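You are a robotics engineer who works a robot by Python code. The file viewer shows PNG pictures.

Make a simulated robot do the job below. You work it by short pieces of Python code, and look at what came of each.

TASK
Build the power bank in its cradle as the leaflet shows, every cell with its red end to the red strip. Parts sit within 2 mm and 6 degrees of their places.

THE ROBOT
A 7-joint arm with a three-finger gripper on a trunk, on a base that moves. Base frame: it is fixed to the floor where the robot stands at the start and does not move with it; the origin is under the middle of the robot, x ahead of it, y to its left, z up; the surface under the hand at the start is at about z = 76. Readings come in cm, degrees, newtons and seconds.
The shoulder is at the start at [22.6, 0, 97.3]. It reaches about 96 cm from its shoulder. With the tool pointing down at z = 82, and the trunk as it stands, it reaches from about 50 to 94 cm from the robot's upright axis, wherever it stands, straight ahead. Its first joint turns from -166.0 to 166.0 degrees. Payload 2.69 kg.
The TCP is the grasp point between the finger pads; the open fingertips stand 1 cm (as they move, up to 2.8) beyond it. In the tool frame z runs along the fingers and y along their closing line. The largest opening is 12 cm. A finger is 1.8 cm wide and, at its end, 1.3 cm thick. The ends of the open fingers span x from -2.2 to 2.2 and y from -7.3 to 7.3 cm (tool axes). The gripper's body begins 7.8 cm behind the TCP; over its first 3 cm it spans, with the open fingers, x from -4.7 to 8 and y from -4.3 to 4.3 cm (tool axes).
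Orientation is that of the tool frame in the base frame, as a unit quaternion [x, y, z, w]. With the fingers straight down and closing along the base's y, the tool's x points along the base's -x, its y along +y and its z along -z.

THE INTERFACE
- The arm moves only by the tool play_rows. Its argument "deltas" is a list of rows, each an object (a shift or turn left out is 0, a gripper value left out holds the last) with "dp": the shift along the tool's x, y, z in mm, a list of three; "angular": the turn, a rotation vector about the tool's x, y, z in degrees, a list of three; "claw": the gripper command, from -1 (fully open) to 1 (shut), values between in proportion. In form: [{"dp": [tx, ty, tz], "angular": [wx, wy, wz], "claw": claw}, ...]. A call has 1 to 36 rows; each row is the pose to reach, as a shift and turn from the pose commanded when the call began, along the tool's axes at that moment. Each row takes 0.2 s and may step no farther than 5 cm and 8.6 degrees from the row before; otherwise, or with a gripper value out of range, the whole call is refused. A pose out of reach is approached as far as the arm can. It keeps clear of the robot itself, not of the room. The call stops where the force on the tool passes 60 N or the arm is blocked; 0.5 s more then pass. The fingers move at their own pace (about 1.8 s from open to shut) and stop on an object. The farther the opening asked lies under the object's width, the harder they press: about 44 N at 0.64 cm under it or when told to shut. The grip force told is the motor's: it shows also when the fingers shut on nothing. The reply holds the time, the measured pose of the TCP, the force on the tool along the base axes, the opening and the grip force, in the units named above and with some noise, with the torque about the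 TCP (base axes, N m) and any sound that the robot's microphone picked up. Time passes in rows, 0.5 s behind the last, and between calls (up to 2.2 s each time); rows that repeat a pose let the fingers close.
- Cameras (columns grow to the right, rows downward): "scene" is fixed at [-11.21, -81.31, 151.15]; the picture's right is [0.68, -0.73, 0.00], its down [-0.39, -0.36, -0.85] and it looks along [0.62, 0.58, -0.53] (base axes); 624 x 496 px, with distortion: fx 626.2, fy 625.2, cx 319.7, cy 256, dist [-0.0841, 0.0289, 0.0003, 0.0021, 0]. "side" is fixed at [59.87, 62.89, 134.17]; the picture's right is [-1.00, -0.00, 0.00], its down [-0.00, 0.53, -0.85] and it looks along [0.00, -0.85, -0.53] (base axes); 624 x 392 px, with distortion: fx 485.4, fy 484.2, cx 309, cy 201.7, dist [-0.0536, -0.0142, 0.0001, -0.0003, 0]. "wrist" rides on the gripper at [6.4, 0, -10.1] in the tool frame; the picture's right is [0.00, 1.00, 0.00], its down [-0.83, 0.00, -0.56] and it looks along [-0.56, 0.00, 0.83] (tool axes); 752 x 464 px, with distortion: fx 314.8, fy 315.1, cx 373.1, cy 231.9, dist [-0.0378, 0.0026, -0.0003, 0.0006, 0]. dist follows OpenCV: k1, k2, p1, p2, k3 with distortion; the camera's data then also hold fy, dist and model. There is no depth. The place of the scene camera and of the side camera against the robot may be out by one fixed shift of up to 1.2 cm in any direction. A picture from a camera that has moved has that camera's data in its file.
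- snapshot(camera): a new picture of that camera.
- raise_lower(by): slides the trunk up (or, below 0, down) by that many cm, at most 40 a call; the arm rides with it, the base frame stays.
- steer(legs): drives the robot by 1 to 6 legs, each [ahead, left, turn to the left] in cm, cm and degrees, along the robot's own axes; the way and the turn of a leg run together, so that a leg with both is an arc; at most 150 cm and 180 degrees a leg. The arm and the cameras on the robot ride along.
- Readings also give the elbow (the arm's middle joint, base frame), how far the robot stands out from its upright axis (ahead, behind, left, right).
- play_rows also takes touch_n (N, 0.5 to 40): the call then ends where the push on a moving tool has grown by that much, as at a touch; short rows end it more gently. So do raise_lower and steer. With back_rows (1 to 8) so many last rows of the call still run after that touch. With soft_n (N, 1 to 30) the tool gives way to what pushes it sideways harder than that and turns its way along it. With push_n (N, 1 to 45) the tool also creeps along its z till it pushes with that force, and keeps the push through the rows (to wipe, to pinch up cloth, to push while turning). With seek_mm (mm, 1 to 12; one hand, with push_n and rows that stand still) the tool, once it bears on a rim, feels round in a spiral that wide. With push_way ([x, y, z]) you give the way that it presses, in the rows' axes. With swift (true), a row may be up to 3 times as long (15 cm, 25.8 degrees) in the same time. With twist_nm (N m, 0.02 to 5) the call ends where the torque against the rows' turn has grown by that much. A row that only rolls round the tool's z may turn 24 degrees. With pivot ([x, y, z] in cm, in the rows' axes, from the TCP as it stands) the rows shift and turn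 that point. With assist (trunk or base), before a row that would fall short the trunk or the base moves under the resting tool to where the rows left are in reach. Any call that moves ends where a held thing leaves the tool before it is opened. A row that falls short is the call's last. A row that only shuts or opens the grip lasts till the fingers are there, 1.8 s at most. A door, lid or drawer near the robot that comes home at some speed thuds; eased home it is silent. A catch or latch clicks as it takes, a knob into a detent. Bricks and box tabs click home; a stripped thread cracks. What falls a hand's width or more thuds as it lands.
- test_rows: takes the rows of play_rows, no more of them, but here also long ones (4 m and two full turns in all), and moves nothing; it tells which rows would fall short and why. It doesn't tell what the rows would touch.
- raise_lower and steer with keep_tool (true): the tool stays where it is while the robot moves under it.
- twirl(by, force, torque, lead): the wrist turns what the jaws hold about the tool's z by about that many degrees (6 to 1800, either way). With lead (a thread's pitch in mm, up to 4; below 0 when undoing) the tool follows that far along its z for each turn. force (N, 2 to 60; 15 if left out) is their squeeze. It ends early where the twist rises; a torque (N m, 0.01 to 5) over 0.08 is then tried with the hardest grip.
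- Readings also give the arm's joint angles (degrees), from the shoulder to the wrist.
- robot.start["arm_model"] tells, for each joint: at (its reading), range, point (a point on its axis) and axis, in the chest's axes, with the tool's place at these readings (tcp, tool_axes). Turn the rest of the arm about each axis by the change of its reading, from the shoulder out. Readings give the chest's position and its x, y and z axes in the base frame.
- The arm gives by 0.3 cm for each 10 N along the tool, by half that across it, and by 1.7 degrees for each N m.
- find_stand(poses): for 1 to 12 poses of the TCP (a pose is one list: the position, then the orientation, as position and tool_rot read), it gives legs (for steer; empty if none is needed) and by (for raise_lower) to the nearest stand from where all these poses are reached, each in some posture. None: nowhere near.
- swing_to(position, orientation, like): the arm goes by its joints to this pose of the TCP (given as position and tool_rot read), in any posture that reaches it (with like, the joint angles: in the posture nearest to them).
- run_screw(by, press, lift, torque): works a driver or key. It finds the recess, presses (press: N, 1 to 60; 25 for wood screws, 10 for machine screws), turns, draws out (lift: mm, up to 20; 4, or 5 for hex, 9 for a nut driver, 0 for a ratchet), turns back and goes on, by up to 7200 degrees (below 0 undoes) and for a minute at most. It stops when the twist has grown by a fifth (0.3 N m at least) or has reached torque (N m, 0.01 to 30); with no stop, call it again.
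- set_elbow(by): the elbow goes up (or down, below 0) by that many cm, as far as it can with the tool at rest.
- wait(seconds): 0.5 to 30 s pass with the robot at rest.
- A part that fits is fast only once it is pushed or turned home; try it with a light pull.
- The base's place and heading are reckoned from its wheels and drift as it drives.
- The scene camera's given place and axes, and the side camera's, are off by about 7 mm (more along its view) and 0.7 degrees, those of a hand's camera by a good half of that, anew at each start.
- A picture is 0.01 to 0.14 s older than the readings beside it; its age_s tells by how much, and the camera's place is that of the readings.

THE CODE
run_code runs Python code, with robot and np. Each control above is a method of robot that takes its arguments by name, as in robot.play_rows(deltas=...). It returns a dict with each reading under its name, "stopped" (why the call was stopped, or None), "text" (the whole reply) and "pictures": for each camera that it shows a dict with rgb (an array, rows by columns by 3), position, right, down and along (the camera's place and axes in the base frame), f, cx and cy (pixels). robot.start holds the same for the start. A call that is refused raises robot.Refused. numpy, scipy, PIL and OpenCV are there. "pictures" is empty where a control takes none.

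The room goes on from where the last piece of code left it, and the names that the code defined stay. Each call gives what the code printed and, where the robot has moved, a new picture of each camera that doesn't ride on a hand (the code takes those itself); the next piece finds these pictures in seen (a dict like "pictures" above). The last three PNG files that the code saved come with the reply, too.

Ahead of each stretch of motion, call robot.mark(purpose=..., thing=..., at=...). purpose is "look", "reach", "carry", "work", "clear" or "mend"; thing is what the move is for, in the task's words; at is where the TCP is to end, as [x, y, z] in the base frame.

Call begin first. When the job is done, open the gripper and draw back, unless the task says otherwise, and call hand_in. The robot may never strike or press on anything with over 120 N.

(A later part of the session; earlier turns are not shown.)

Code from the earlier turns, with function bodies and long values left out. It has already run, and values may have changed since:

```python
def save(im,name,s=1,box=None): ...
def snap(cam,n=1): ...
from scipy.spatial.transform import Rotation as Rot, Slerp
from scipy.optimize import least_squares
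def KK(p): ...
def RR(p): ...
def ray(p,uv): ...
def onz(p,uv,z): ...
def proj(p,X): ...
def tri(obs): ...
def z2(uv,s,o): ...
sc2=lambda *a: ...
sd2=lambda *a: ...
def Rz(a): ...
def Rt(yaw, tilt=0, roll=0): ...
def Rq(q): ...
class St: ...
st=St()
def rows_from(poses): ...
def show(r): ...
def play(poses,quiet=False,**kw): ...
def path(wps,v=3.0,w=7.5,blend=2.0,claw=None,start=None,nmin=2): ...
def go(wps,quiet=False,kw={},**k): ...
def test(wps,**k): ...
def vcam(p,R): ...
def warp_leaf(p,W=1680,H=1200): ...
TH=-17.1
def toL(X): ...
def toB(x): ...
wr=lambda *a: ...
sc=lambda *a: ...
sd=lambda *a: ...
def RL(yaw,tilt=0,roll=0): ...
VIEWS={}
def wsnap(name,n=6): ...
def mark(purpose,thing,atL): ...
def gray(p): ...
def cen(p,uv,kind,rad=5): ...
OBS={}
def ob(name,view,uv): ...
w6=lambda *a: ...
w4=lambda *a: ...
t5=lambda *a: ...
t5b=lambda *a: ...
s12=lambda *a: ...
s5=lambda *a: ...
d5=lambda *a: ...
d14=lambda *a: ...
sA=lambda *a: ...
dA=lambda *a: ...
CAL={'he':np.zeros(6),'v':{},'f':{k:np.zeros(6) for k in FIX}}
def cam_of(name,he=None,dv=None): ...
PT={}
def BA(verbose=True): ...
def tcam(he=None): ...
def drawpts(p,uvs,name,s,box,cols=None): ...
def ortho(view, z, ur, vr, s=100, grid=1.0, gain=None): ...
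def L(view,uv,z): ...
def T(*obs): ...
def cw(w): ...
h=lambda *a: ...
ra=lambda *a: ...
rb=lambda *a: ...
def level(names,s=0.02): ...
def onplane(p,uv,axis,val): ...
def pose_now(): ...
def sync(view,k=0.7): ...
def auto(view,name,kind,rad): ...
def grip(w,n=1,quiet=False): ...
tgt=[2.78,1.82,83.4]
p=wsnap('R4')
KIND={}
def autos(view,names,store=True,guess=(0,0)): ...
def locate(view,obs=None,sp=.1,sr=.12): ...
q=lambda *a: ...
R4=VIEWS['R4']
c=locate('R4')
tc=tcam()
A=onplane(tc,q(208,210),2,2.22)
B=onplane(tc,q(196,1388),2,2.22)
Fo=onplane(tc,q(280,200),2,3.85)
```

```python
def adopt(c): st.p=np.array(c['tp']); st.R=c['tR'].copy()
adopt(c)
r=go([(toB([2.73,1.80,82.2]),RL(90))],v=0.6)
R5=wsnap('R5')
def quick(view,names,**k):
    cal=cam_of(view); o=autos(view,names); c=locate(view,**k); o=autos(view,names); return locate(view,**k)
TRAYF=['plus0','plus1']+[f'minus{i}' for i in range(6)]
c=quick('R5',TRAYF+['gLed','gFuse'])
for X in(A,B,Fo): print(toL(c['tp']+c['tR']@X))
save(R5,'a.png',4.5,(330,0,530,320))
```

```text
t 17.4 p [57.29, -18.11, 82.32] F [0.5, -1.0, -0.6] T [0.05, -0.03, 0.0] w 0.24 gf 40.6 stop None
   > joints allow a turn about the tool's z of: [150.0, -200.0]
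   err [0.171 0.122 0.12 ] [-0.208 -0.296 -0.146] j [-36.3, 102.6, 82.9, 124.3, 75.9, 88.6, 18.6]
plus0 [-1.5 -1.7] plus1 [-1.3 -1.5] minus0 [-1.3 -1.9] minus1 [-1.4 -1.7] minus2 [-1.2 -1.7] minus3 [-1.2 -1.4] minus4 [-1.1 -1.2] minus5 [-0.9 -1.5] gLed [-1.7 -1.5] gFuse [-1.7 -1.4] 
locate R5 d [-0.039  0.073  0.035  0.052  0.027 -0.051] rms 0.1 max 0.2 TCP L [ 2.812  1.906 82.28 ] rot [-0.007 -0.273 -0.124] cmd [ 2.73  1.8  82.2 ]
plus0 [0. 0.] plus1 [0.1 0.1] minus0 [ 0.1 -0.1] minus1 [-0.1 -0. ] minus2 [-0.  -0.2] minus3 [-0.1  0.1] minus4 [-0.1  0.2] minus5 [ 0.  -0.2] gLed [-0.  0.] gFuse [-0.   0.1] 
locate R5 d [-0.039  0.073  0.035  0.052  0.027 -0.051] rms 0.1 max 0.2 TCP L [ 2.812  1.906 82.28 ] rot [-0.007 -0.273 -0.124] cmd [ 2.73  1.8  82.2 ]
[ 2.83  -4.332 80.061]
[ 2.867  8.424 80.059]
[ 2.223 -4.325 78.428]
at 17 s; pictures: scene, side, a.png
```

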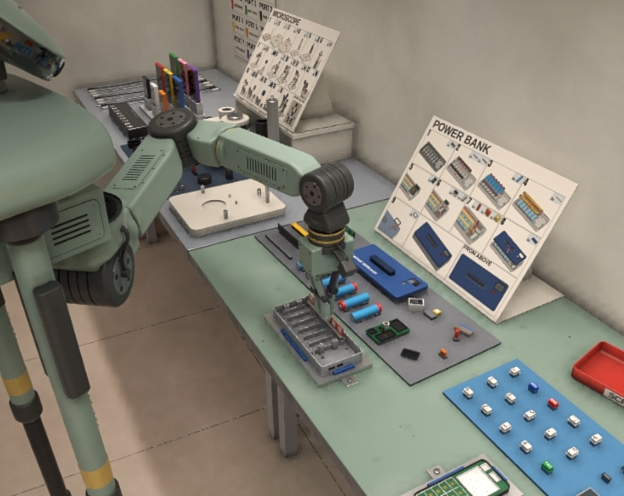

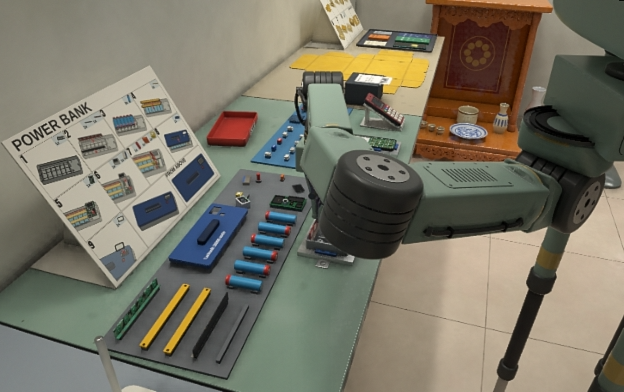

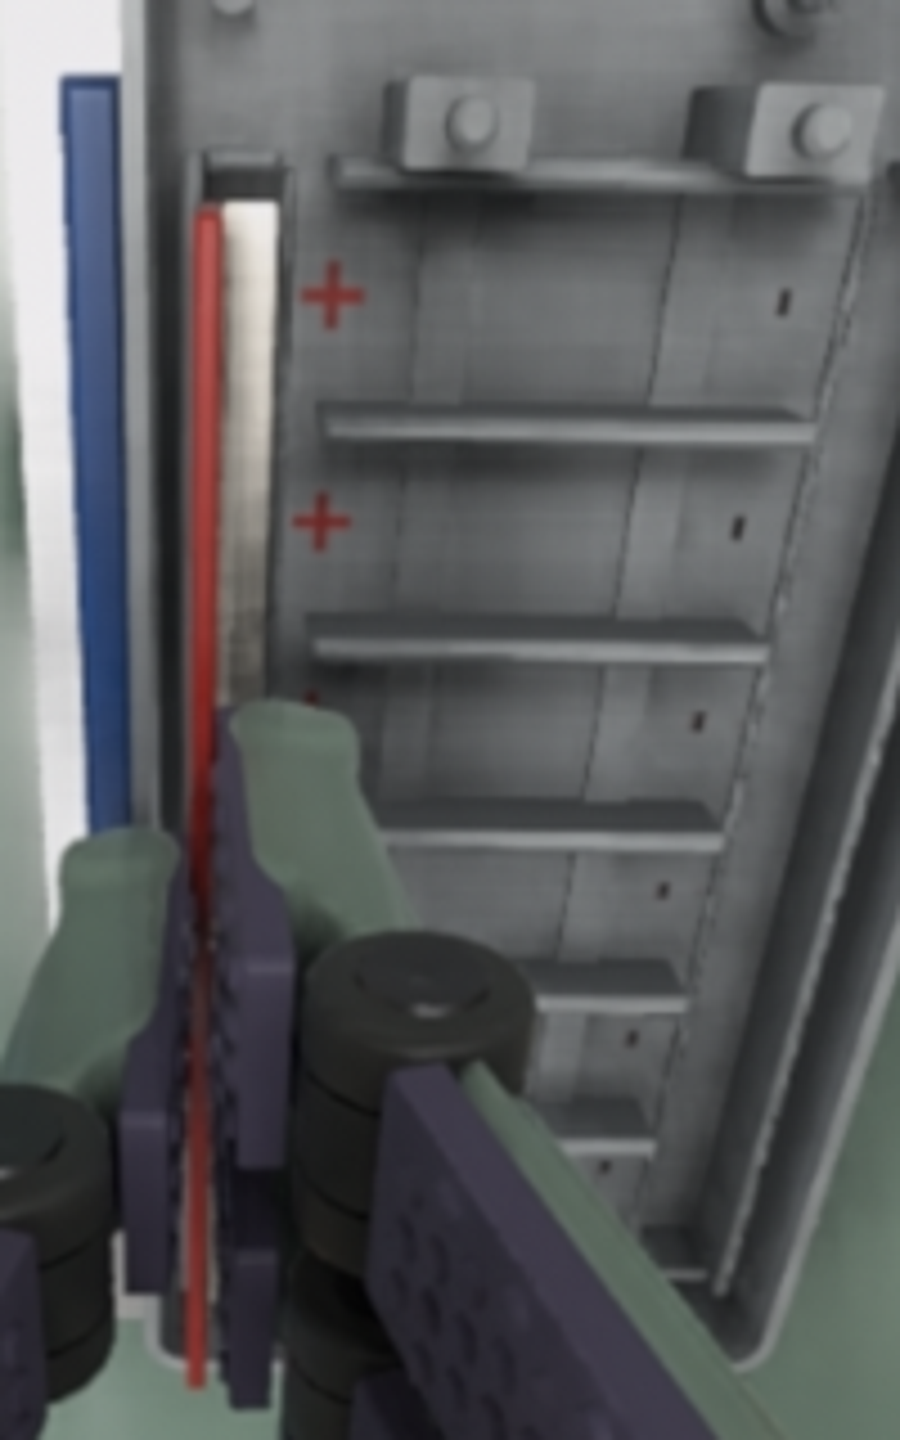

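```python
adopt(c)
Rr=RL(90)
r=play([(toB([2.73,1.82,82.2]),Rr,None),(toB([2.70,1.80,82.0]),Rr,None),(toB([2.70,1.80,81.8]),Rr,None),(toB([2.70,1.80,81.68]),Rr,None)],touch_n=3)
R6=wsnap('R6')
c=quick('R6',TRAYF+['gLed','gFuse'])
for X in(A,B,Fo): print(toL(c['tp']+c['tR']@X))
save(R6,'a.png',4.5,(330,0,530,320))
```

```text
t 18.4 p [57.22, -18.18, 81.8] F [-1.1, -0.2, 3.7] T [0.0, -0.01, -0.03] w 0.24 gf 40.1 stop None
   > joints allow a turn about the tool's z of: [150.0, -190.0]
   err [0.13  0.043 0.12 ] [-0.112  0.345 -0.146] j [-35.9, 102.1, 83.5, 124.1, 76.0, 88.3, 18.6]
plus0 [-3.8 -0.4] plus1 [-3.7 -0.7] minus0 [-4.2 -0.6] minus1 [-4.  -0.8] minus2 [-3.7 -1.1] minus3 [-3.5 -0.8] minus4 [-3.3 -0.6] minus5 [5.1 2.1] gLed [-3.1 -0.4] gFuse [-2.9 -0.3] 
locate R6 d [-0.149  0.064  0.066 -0.092  0.018 -0.003] rms 1.87 max 7.9 TCP L [ 2.717  1.748 81.759] rot [-0.343  0.29  -0.164] cmd [ 2.7   1.8  81.68]
plus0 [0.1 0.1] plus1 [-0.1 -0. ] minus0 [ 0.  -0.1] minus1 [-0.1 -0.1] minus2 [-0.2 -0.4] minus3 [-0.2 -0.1] minus4 [-0.3  0.2] minus5 [ 0.  -1.2] gLed [ 0.1 -0. ] gFuse [ 0. -0.] 
locate R6 d [-0.148  0.053  0.085  0.035  0.026  0.006] rms 0.24 max 0.8 TCP L [ 2.722  1.738 81.778] rot [-0.224  0.335 -0.155] cmd [ 2.7   1.8  81.68]
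[ 2.712 -4.508 79.583]
[ 2.756  8.248 79.533]
[ 2.088 -4.508 77.956]
at 18 s; pictures: scene, side, a.png
```

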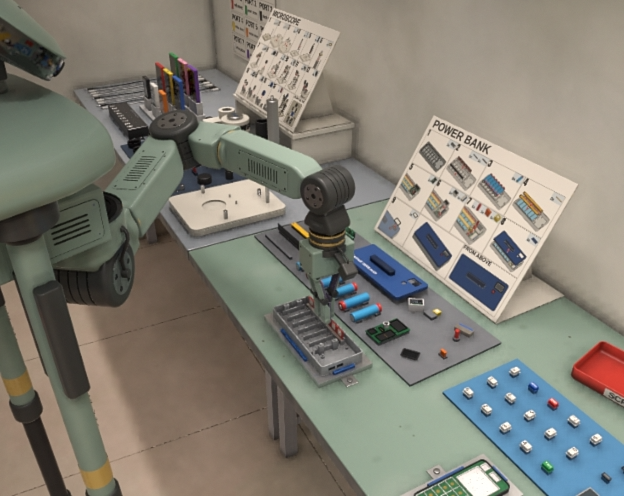

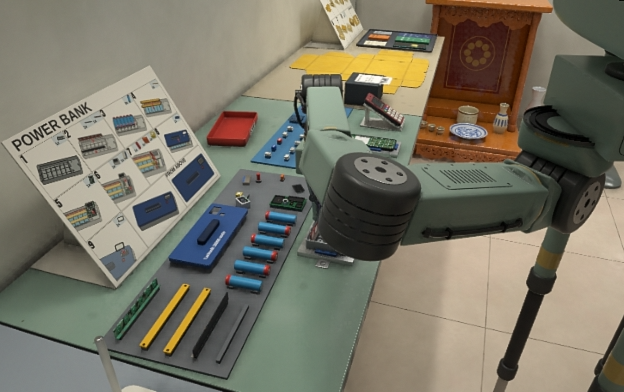

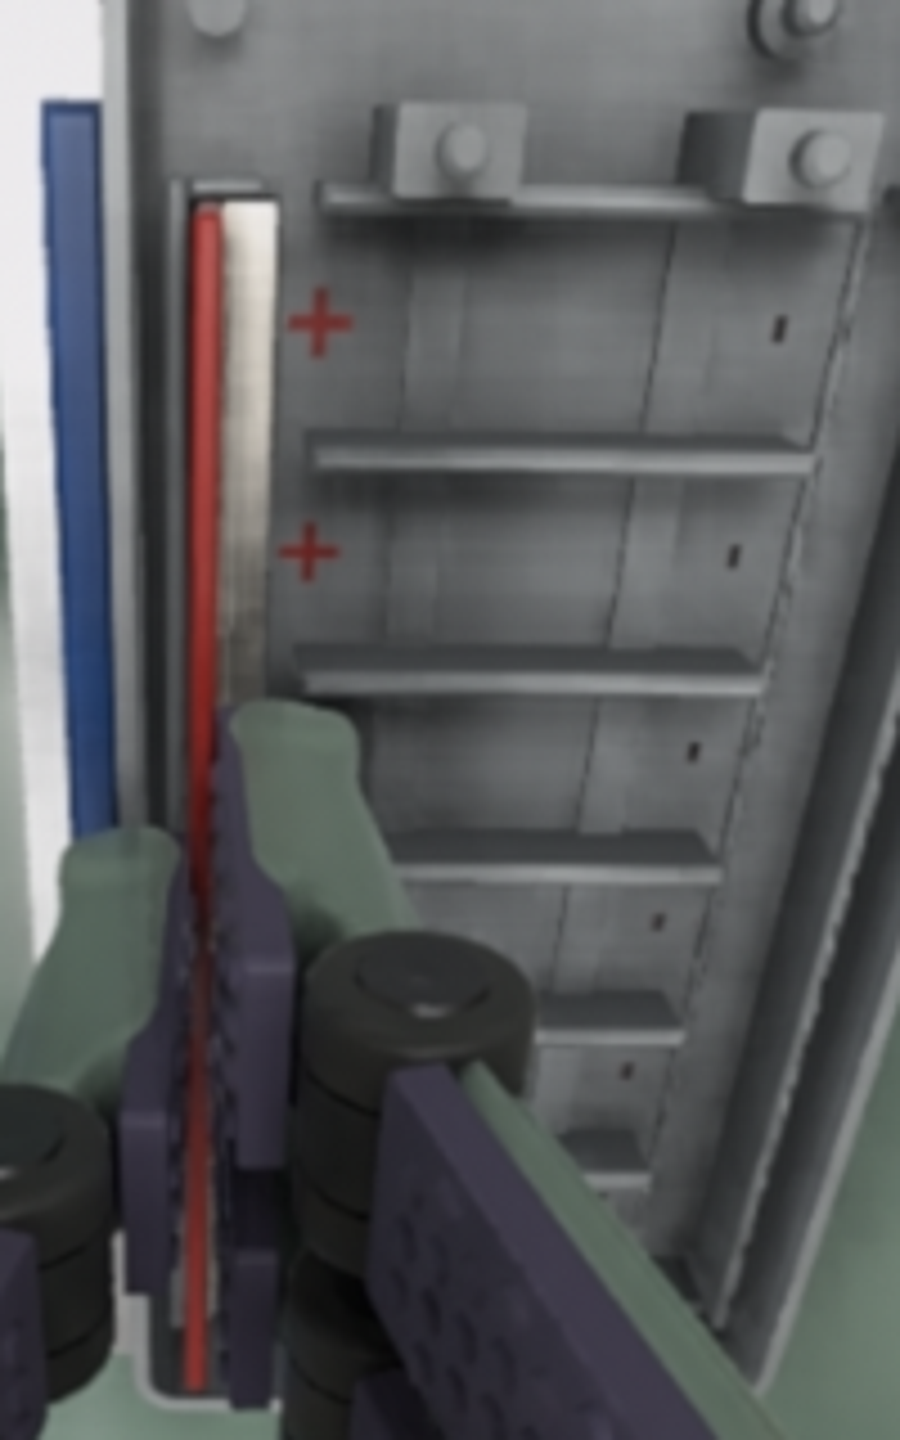

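```python
P=toB([2.725,1.865,81.82])
r=play([(P,Rr,None),(P,Rr,None),(P,Rr,cw(0.9))])
R7=wsnap('R7')
save(R7,'a.png',4.5,(330,0,530,320))
```

```text
t 19.4 p [57.19, -18.18, 81.79] F [-0.9, 0.4, 1.1] T [0.03, 0.04, -0.05] w 0.74 gf 0.0 stop None
   > mean force: [-0.91, 0.4, 1.16]
   > joints allow a turn about the tool's z of: [150.0, -190.0]
   err [ 0.057 -0.011 -0.03 ] [-0.02   0.413 -0.146] j [-36.1, 102.2, 83.5, 124.1, 75.9, 88.4, 18.7]
at 19 s; pictures: scene, side, a.png
```

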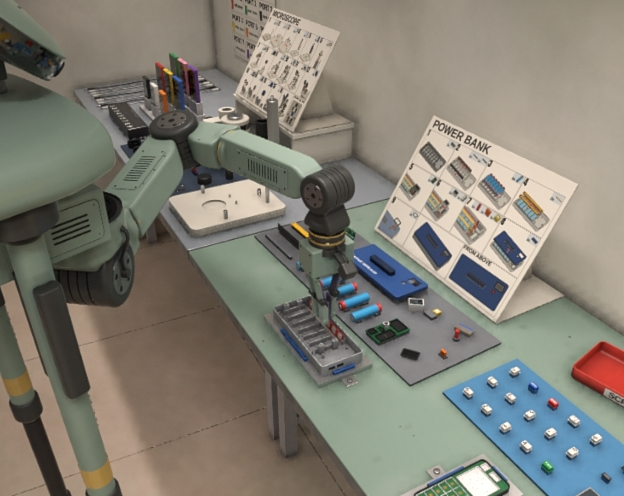

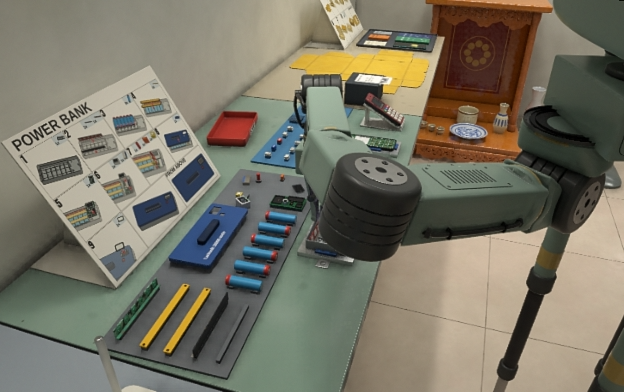

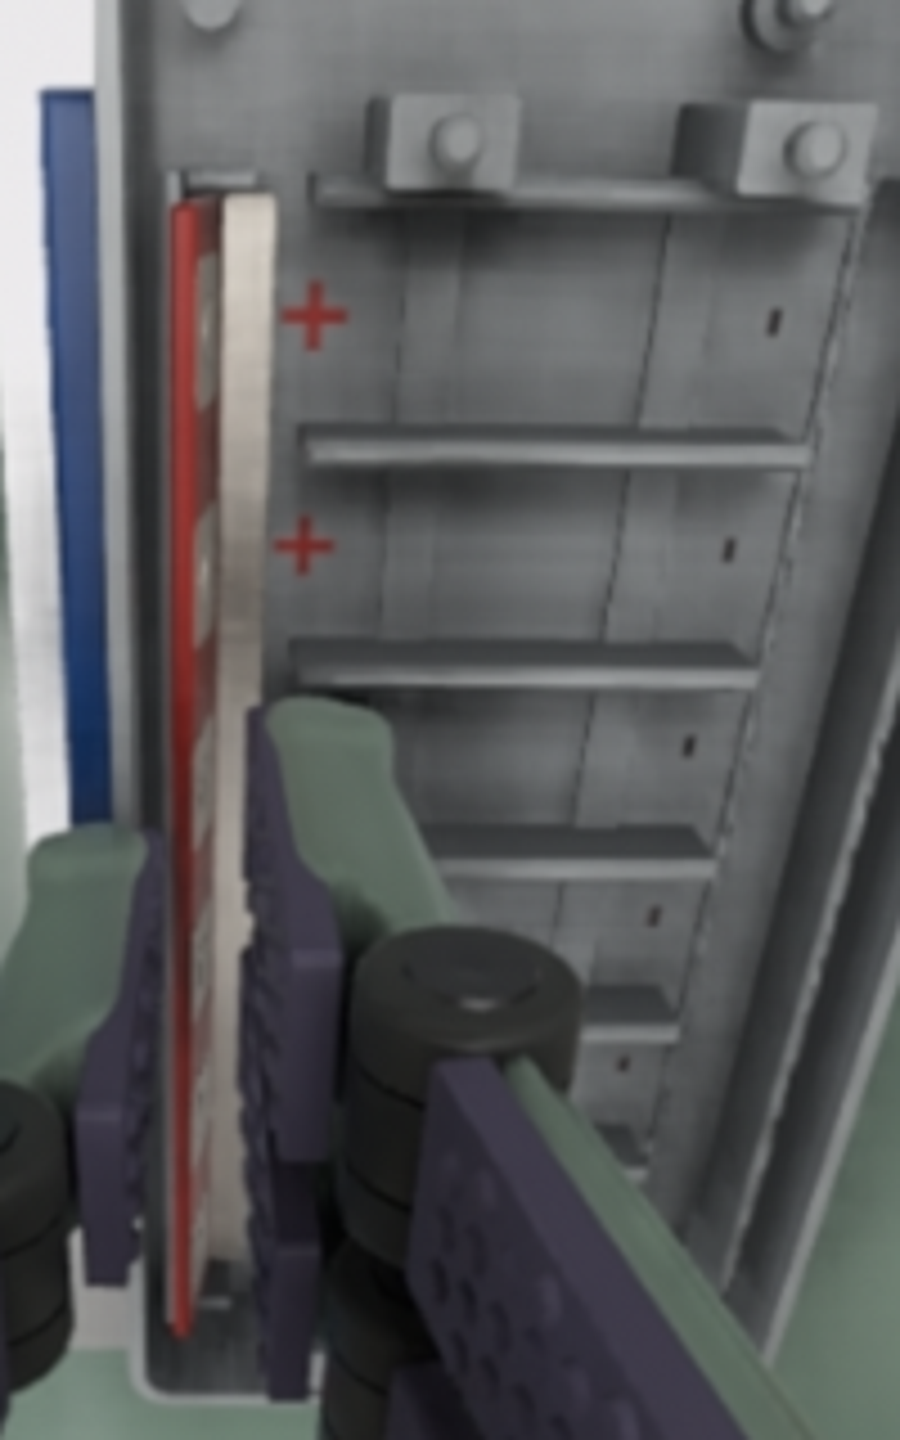

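```python
TR2=['plus0','plus1']+[f'minus{i}' for i in range(5)]
CAL['v']['R7']=CAL['v']['R6'].copy()
c=quick('R7',TR2+['gLed','gFuse'])
save(R7,'a.png',12,(355,25,415,125)); save(R7,'b.png',12,(350,220,410,320))
S2=snap('scene',10); save(S2,'w.png',14,(285,280,375,365))
for z in(78.5,78.7,78.9): print(z,L('R7',q(185,202),z),L('R7',q(181,1336),z))
for z in(77.0,77.2,77.4): print(z,L('R7',q(275,193),z),L('R7',q(222,195),z),L('R7',q(212,1260),z))
```

```text
plus0 [ 1.4 -0.8] plus1 [ 1.2 -0.4] minus0 [ 2.3 -1. ] minus1 [ 2.  -0.5] minus2 [ 1.7 -0.4] minus3 [1.5 0.1] minus4 [ 1.3 -0. ] gLed [ 0.8 -2. ] gFuse [ 0.2 -2.1] 
locate R7 d [-0.084  0.092  0.014 -0.005 -0.013  0.116] rms 0.18 max 0.4 TCP L [ 2.666  1.813 81.834] rot [-0.371  0.273 -0.035] cmd [ 2.725  1.865 81.82 ]
plus0 [-0.3  0.3] plus1 [-0.2  0.4] minus0 [ 0.1 -0.1] minus1 [0.  0.1] minus2 [ 0.  -0.1] minus3 [-0.   0.2] minus4 [ 0.  -0.1] gLed [ 0.3 -0.2] gFuse [-0.1 -0.2] 
locate R7 d [-0.084  0.092  0.014 -0.005 -0.013  0.116] rms 0.18 max 0.4 TCP L [ 2.666  1.813 81.834] rot [-0.371  0.273 -0.035] cmd [ 2.725  1.865 81.82 ]
78.5 [ 2.857 -4.444 78.5  ] [ 2.889  8.487 78.5  ]
78.7 [ 2.855 -4.452 78.7  ] [ 2.887  8.287 78.7  ]
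78.9 [ 2.853 -4.46  78.9  ] [ 2.884  8.086 78.9  ]
77.0 [ 2.047 -4.459 77.   ] [ 2.532 -4.44  77.   ] [ 2.469  8.499 77.   ]
77.2 [ 2.057 -4.466 77.2  ] [ 2.535 -4.447 77.2  ] [ 2.473  8.319 77.2  ]
77.4 [ 2.066 -4.473 77.4  ] [ 2.537 -4.455 77.4  ] [ 2.476  8.138 77.4  ]
at 19 s; pictures: a.png, b.png, w.png
```

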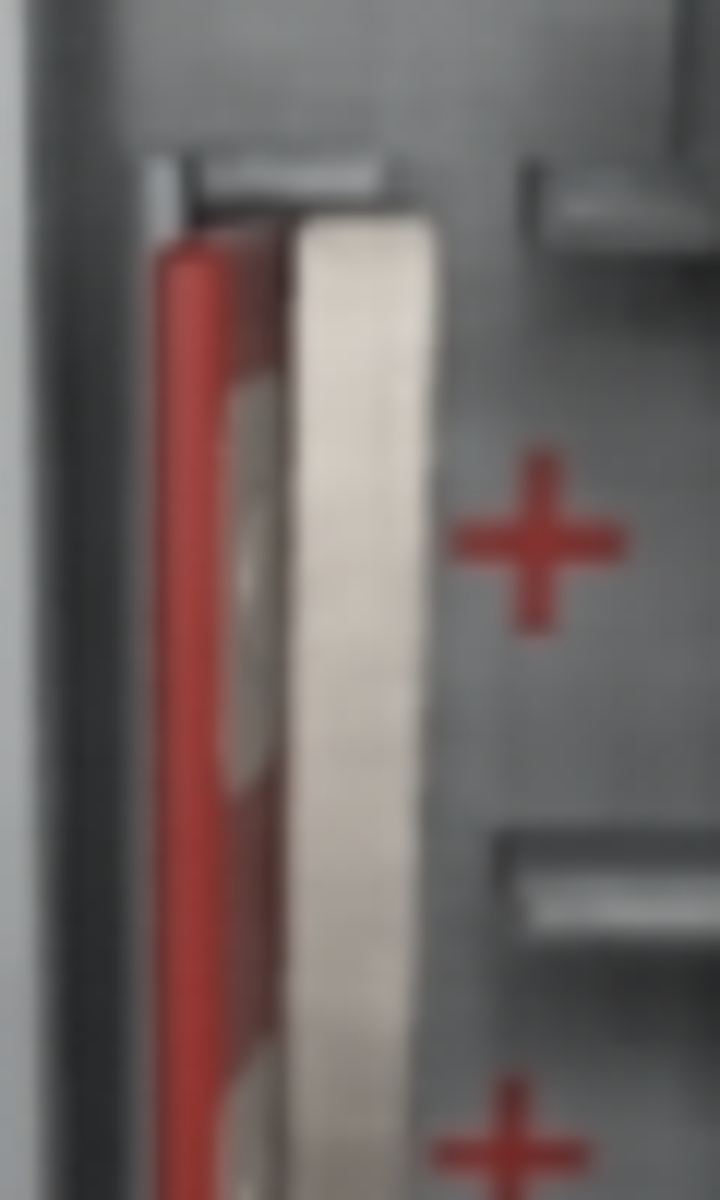

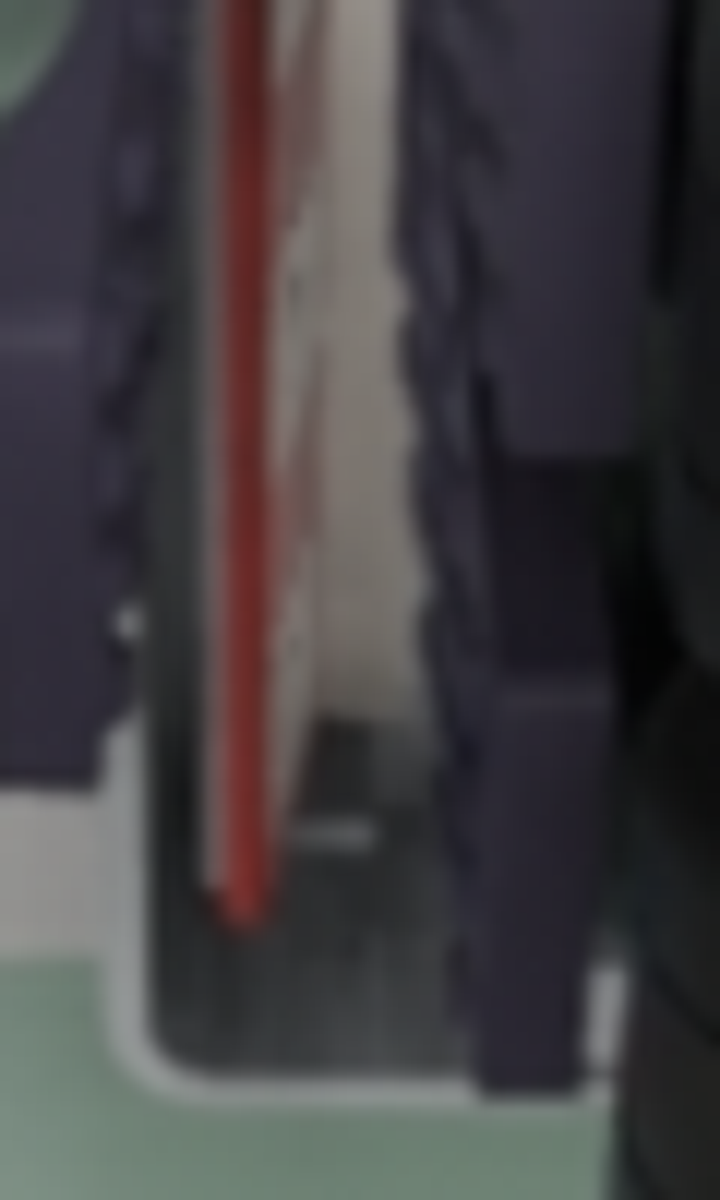

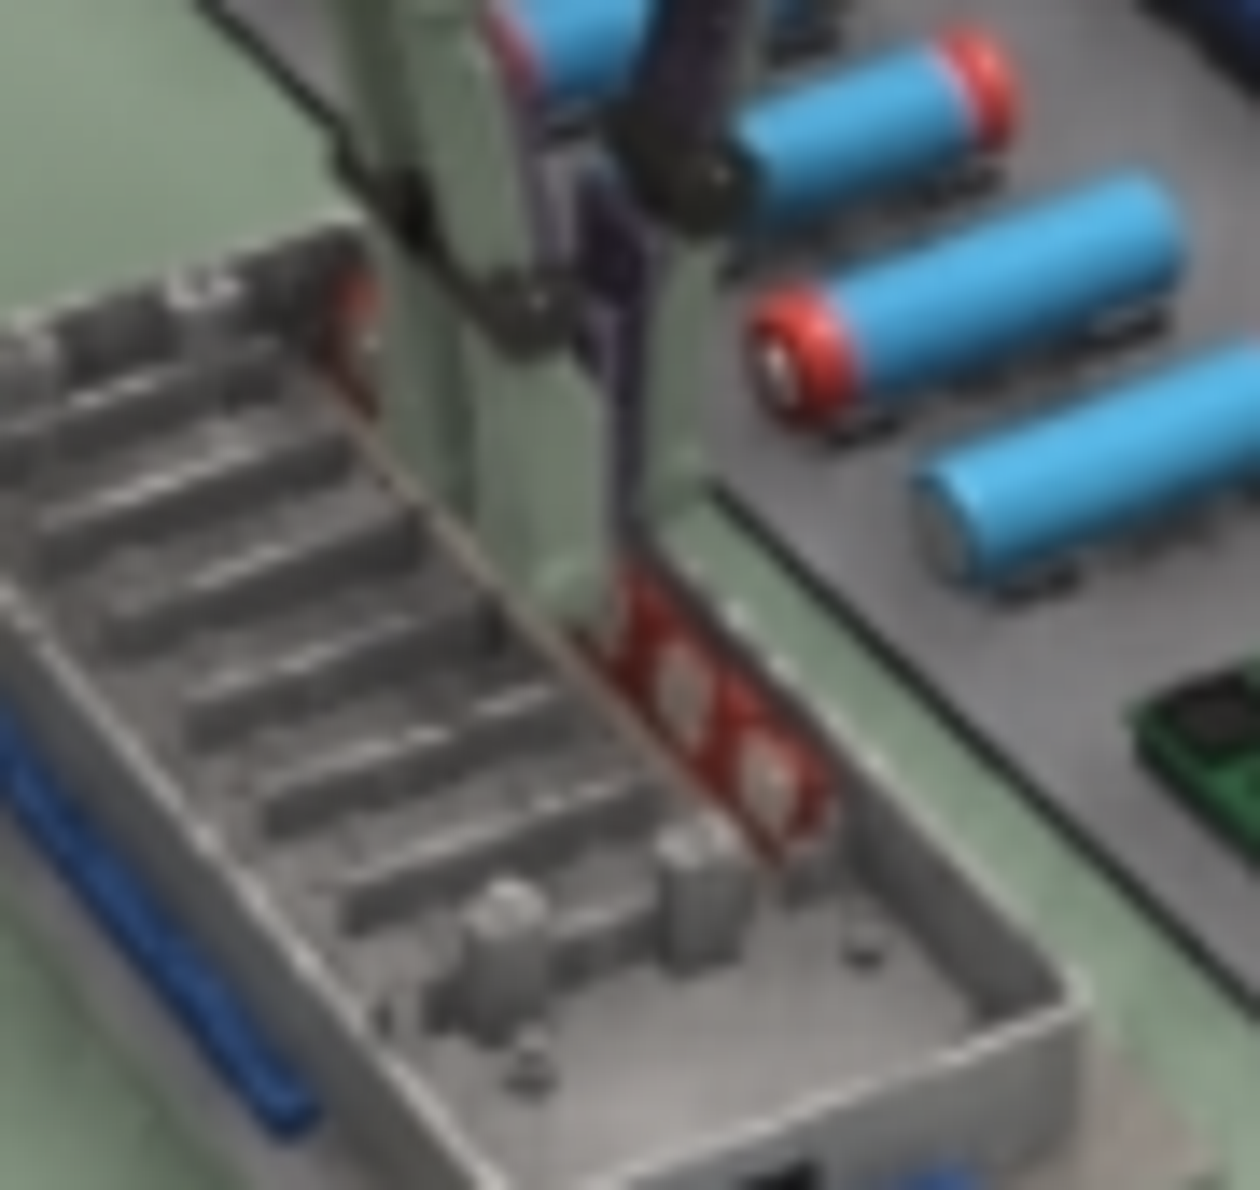

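```python
mark('clear','red strip',[2.7,1.9,84])
g=[11.36,32.83,82.2]
ps=path([(toB([2.725,1.865,84.3]),Rr),(toB([11,29,84.3]),RL(92.3)),(toB(g),RL(92.3))],v=2.8,blend=1.5,claw=cw(1.5))
mark('reach','black strip',[11.36,32.83,80.9])
r=play(ps)
B1=wsnap('B1')
for k in('bar1-','bar2-'): KIND[k]=('dark',.4)
for k in('bar1+','bar2+'): KIND[k]=('dark',.3)
BARS=['bar1-','bar2-','bar1+','bar2+']
c=quick('B1',BARS); save(B1,'a.png',4,(280,0,470,320))
```

```text
t 22.8 p [74.73, 8.89, 82.03] F [-0.7, -0.6, 0.5] T [-0.02, -0.01, 0.01] w 1.46 gf 0.0 stop None
   > joints allow a turn about the tool's z of: [100.0, -240.0]
   err [ 0.239  0.002 -0.17 ] [-0.28   0.363 -0.314] j [-58.0, 97.1, 84.2, 95.4, 81.9, 95.1, 67.1]
bar1- [ 0.2 -2.4] bar2- [ 0.6 -2.5] bar1+ [6.3 7.1] bar2+ [ 0.  -2.8] 
locate B1 d [ 0.052  0.071  0.007 -0.016 -0.044 -0.001] rms 3.61 max 8.2 TCP L [11.607 32.895 81.84 ] rot [-0.531  0.106 -0.307] cmd [11.36 32.83 82.2 ]
bar1- [-0.4  0.1] bar2- [ 0.2 -0.1] bar1+ [6.  7.8] bar2+ [-0.3 -1.7] 
locate B1 d [ 0.052  0.071  0.007 -0.016 -0.044 -0.001] rms 3.53 max 7.8 TCP L [11.607 32.895 81.84 ] rot [-0.531  0.106 -0.307] cmd [11.36 32.83 82.2 ]
at 23 s; pictures: scene, side, a.png
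```

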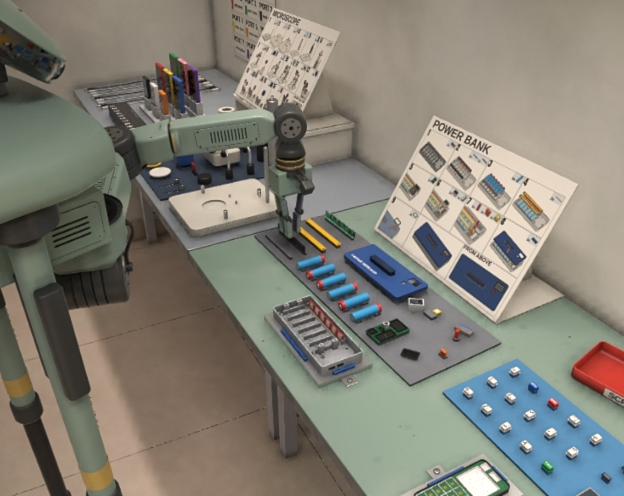

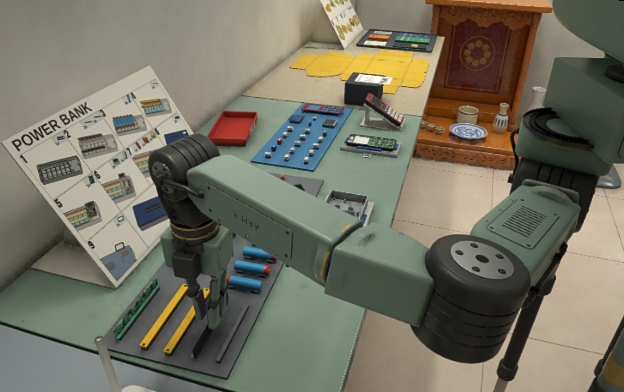

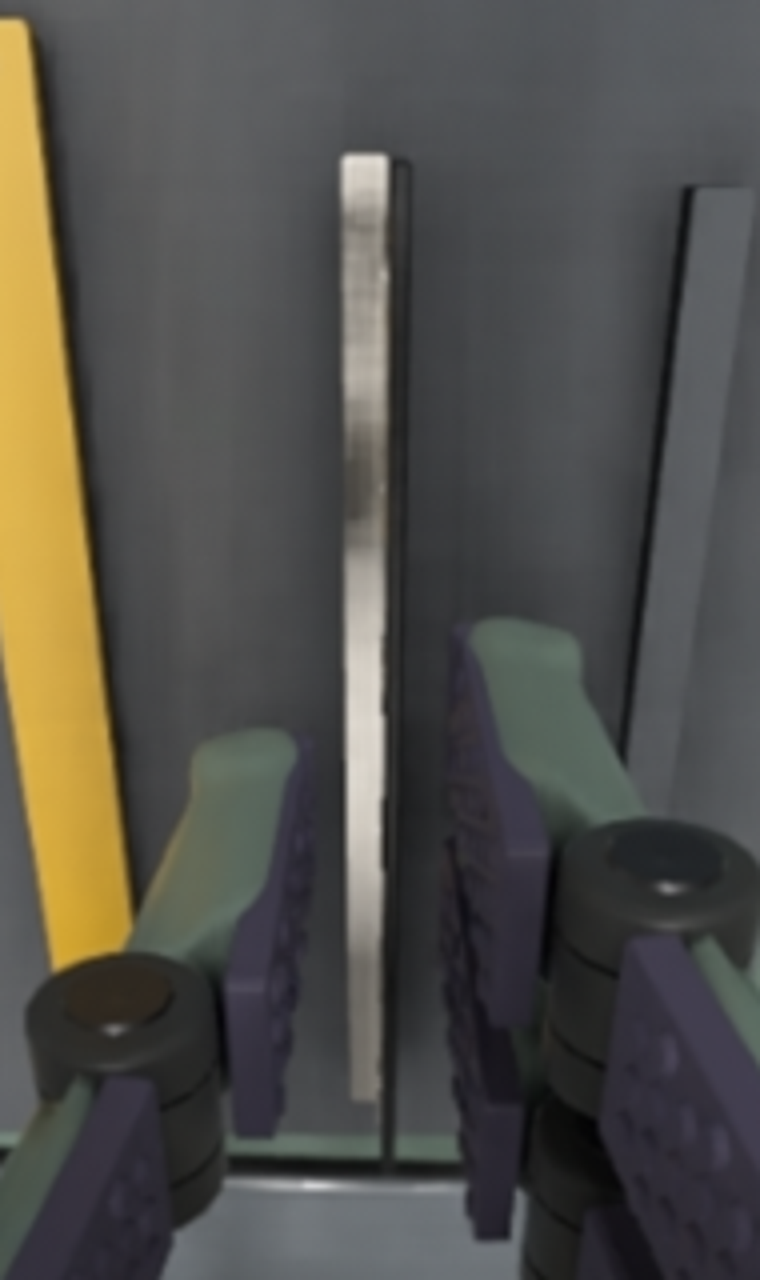

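```python
OBS['bar1+'].pop('B1'); c=quick('B1',['bar1-','bar2-','bar2+'])
B1b=wsnap('B1b'); c=quick('B1b',['bar1-','bar2-','bar2+']); save(B1b,'a.png',4,(280,0,470,320)); print(toL(B1['tp']),toL(B1b['tp']))
```

```text
bar1- [-0.4  0.1] bar2- [ 0.2 -0.1] bar2+ [-0.3 -1.7] 
locate B1 d [-0.002  0.083  0.134  0.035 -0.03   0.039] rms 0.11 max 0.2 TCP L [11.552 32.89  81.967] rot [-0.486  0.134 -0.266] cmd [11.36 32.83 82.2 ]
bar1- [0.1 0.1] bar2- [-0.1 -0. ] bar2+ [-0.  -0.2] 
locate B1 d [-0.002  0.083  0.134  0.035 -0.03   0.039] rms 0.11 max 0.2 TCP L [11.552 32.89  81.967] rot [-0.486  0.135 -0.266] cmd [11.36 32.83 82.2 ]
bar1- [ 0.2 -2.4] bar2- [ 0.6 -2.5] bar2+ [ 0.  -2.8] 
locate B1b d [-0.002  0.083  0.134  0.036 -0.03   0.039] rms 0.11 max 0.2 TCP L [11.552 32.89  81.967] rot [-0.485  0.135 -0.266] cmd [11.36 32.83 82.2 ]
bar1- [0.1 0.1] bar2- [-0.1 -0. ] bar2+ [-0.  -0.2] 
locate B1b d [-0.002  0.083  0.134  0.036 -0.03   0.039] rms 0.11 max 0.2 TCP L [11.552 32.89  81.967] rot [-0.485  0.135 -0.266] cmd [11.36 32.83 82.2 ]
[11.579 32.812 81.834] [11.579 32.812 81.834]
at 23 s; pictures: a.png
```

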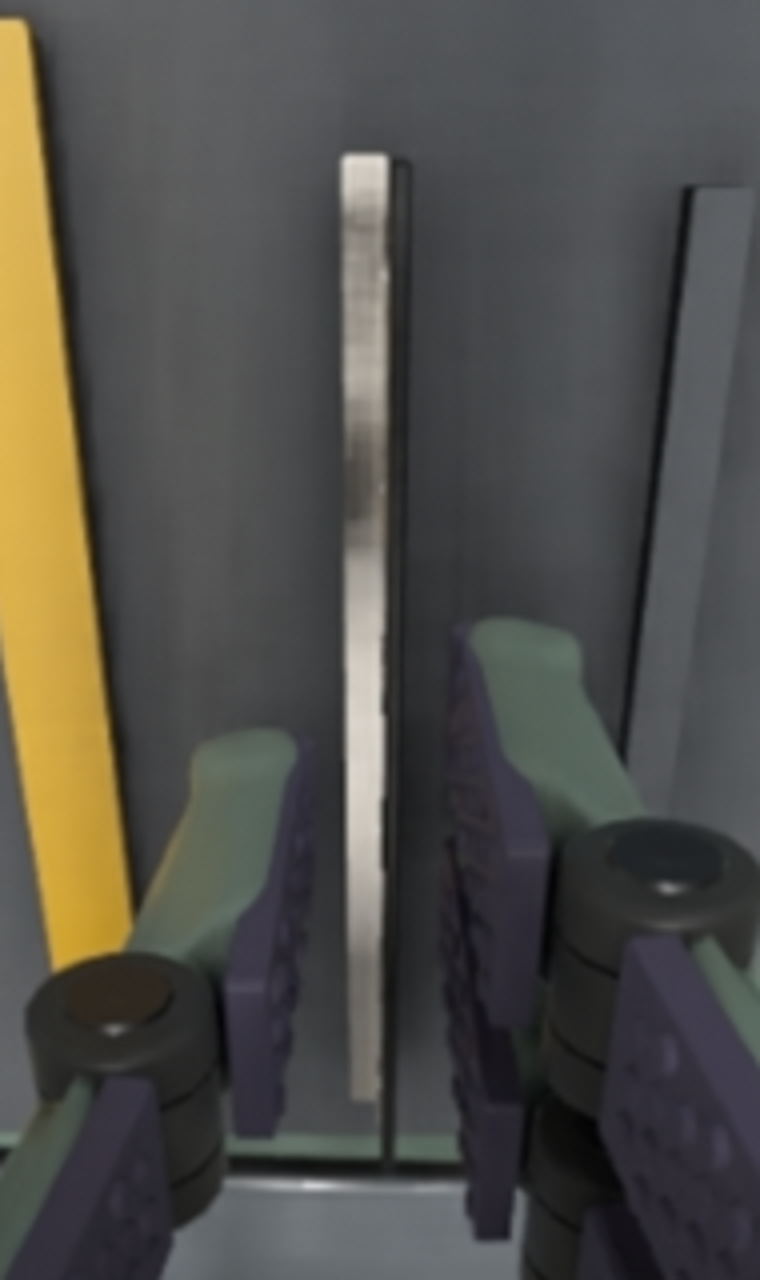

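```python
q=lambda *a:z2(a,4,(280,0))
a=L('B1b',q(402,159),78.65); b=L('B1b',q(389,1150),78.65); print(a,b,L('B1b',q(365,153),77.05),L('B1b',q(365,1102),77.05))
st.R=Rot.from_rotvec(Rz(TH)@np.array([-.27,.2,-.11]),degrees=True).as_matrix()@st.R
def errs(c): return c['tp']-st.p, Rot.from_matrix(c['tR']@st.R.T)
def aim(pL,R,c,kr=0.7):
    e,eR=errs(c); return toB(pL)-e, Rot.from_rotvec(-kr*eR.as_rotvec()).as_matrix()@R
st.p=st.p+0.6*(c['tp']-st.p)
yawb=np.degrees(np.arctan2(a[0]-b[0],b[1]-a[1])); d=(b-a)/np.linalg.norm(b-a); mid=a+d*6.38; print(yawb,mid)
P,Rg=aim([mid[0],mid[1]-.0,80.9],RL(90+yawb),c)
r=play(path([(P,Rg)],v=.7,claw=cw(1.2)))
B2=wsnap('B2'); c=quick('B2',['bar1-','bar2-','bar2+']); print(c['tR'].T@(toB(mid)-c['tp']))
```

```text
[11.636 26.458 78.65 ] [11.161 38.762 78.65 ] [11.994 26.462 77.05 ] [11.507 39.261 77.05 ]
2.2113600787524548 [11.39  32.833 78.65 ]
t 24.0 p [74.48, 8.92, 81.03] F [-0.3, -0.1, -0.1] T [0.0, 0.03, -0.01] w 1.16 gf 0.0 stop None
   > joints allow a turn about the tool's z of: [100.0, -240.0]
   err [0.04  0.038 0.037] [-0.158  0.     0.148] j [-58.4, 96.5, 85.1, 96.7, 83.1, 94.1, 65.8]
bar1- [-0.3 -3.1] bar2- [-0.2 -3.3] bar2+ [-0.5 -2.3] 
locate B2 d [-0.001  0.097  0.078  0.014 -0.015  0.057] rms 0.05 max 0.1 TCP L [11.366 32.739 80.975] rot [-0.062 -0.102  0.205] cmd [11.313 32.809 80.993]
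bar1- [0. 0.] bar2- [-0. -0.] bar2+ [-0.1 -0.1] 
locate B2 d [-0.001  0.097  0.078  0.014 -0.015  0.057] rms 0.05 max 0.1 TCP L [11.366 32.739 80.975] rot [-0.062 -0.102  0.205] cmd [11.313 32.809 80.993]
[-0.09  -0.026  2.325]
at 24 s; pictures: scene, side
```

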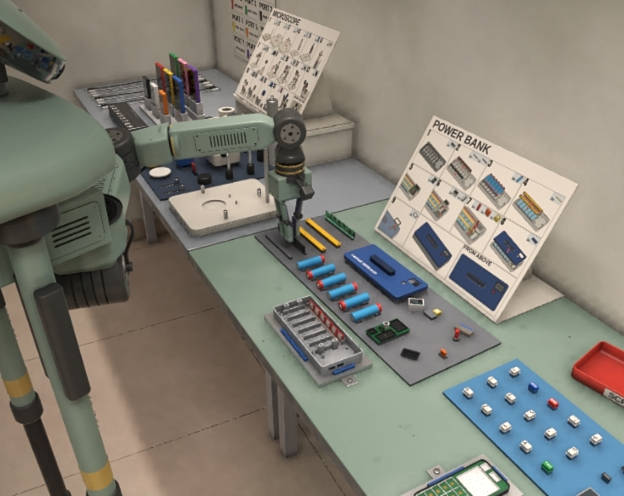

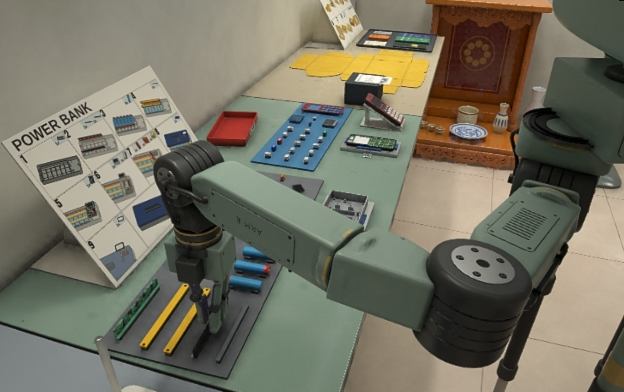

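```python
P=st.p+[0,0,-.07]
r=play([(P,st.R,None),(P,st.R,1.0)])
B3=wsnap('B3',3); save(B3,'b.png',4,(280,0,470,320))
assert 0.15<r['gripper_width']<0.4
tgt=[-4.1,1.86,83.0]
mark('carry','black strip',[-4.1,1.86,81.8])
r=go([(toB([11.33,32.8,85]),st.R),(toB([-3.5,6,85]),RL(90.2)),(toB(tgt),RL(90))],v=2.5,blend=2)
B4=wsnap('B4'); save(B4,'a.png',4.5,(220,0,450,320))
```

```text
t 24.7 p [74.44, 8.83, 80.9] F [0.2, 0.2, -0.5] T [0.0, -0.02, -0.01] w 0.24 gf 14.0 stop None
   > joints allow a turn about the tool's z of: [100.0, -240.0]
   err [ 0.    -0.052 -0.023] [-0.158  0.     0.148] j [-58.4, 96.4, 85.2, 96.8, 83.1, 94.0, 65.8]
t 28.7 p [50.59, -16.21, 82.88] F [-0.3, -0.3, -0.4] T [0.05, -0.05, 0.0] w 0.24 gf 40.1 stop None
   > joints allow a turn about the tool's z of: [160.0, -190.0]
   err [-0.018 -0.043 -0.12 ] [ 0.068 -0.092  0.014] j [-40.9, 105.7, 78.7, 135.6, 71.0, 86.6, 11.3]
at 29 s; pictures: scene, side, b.png, a.png
```

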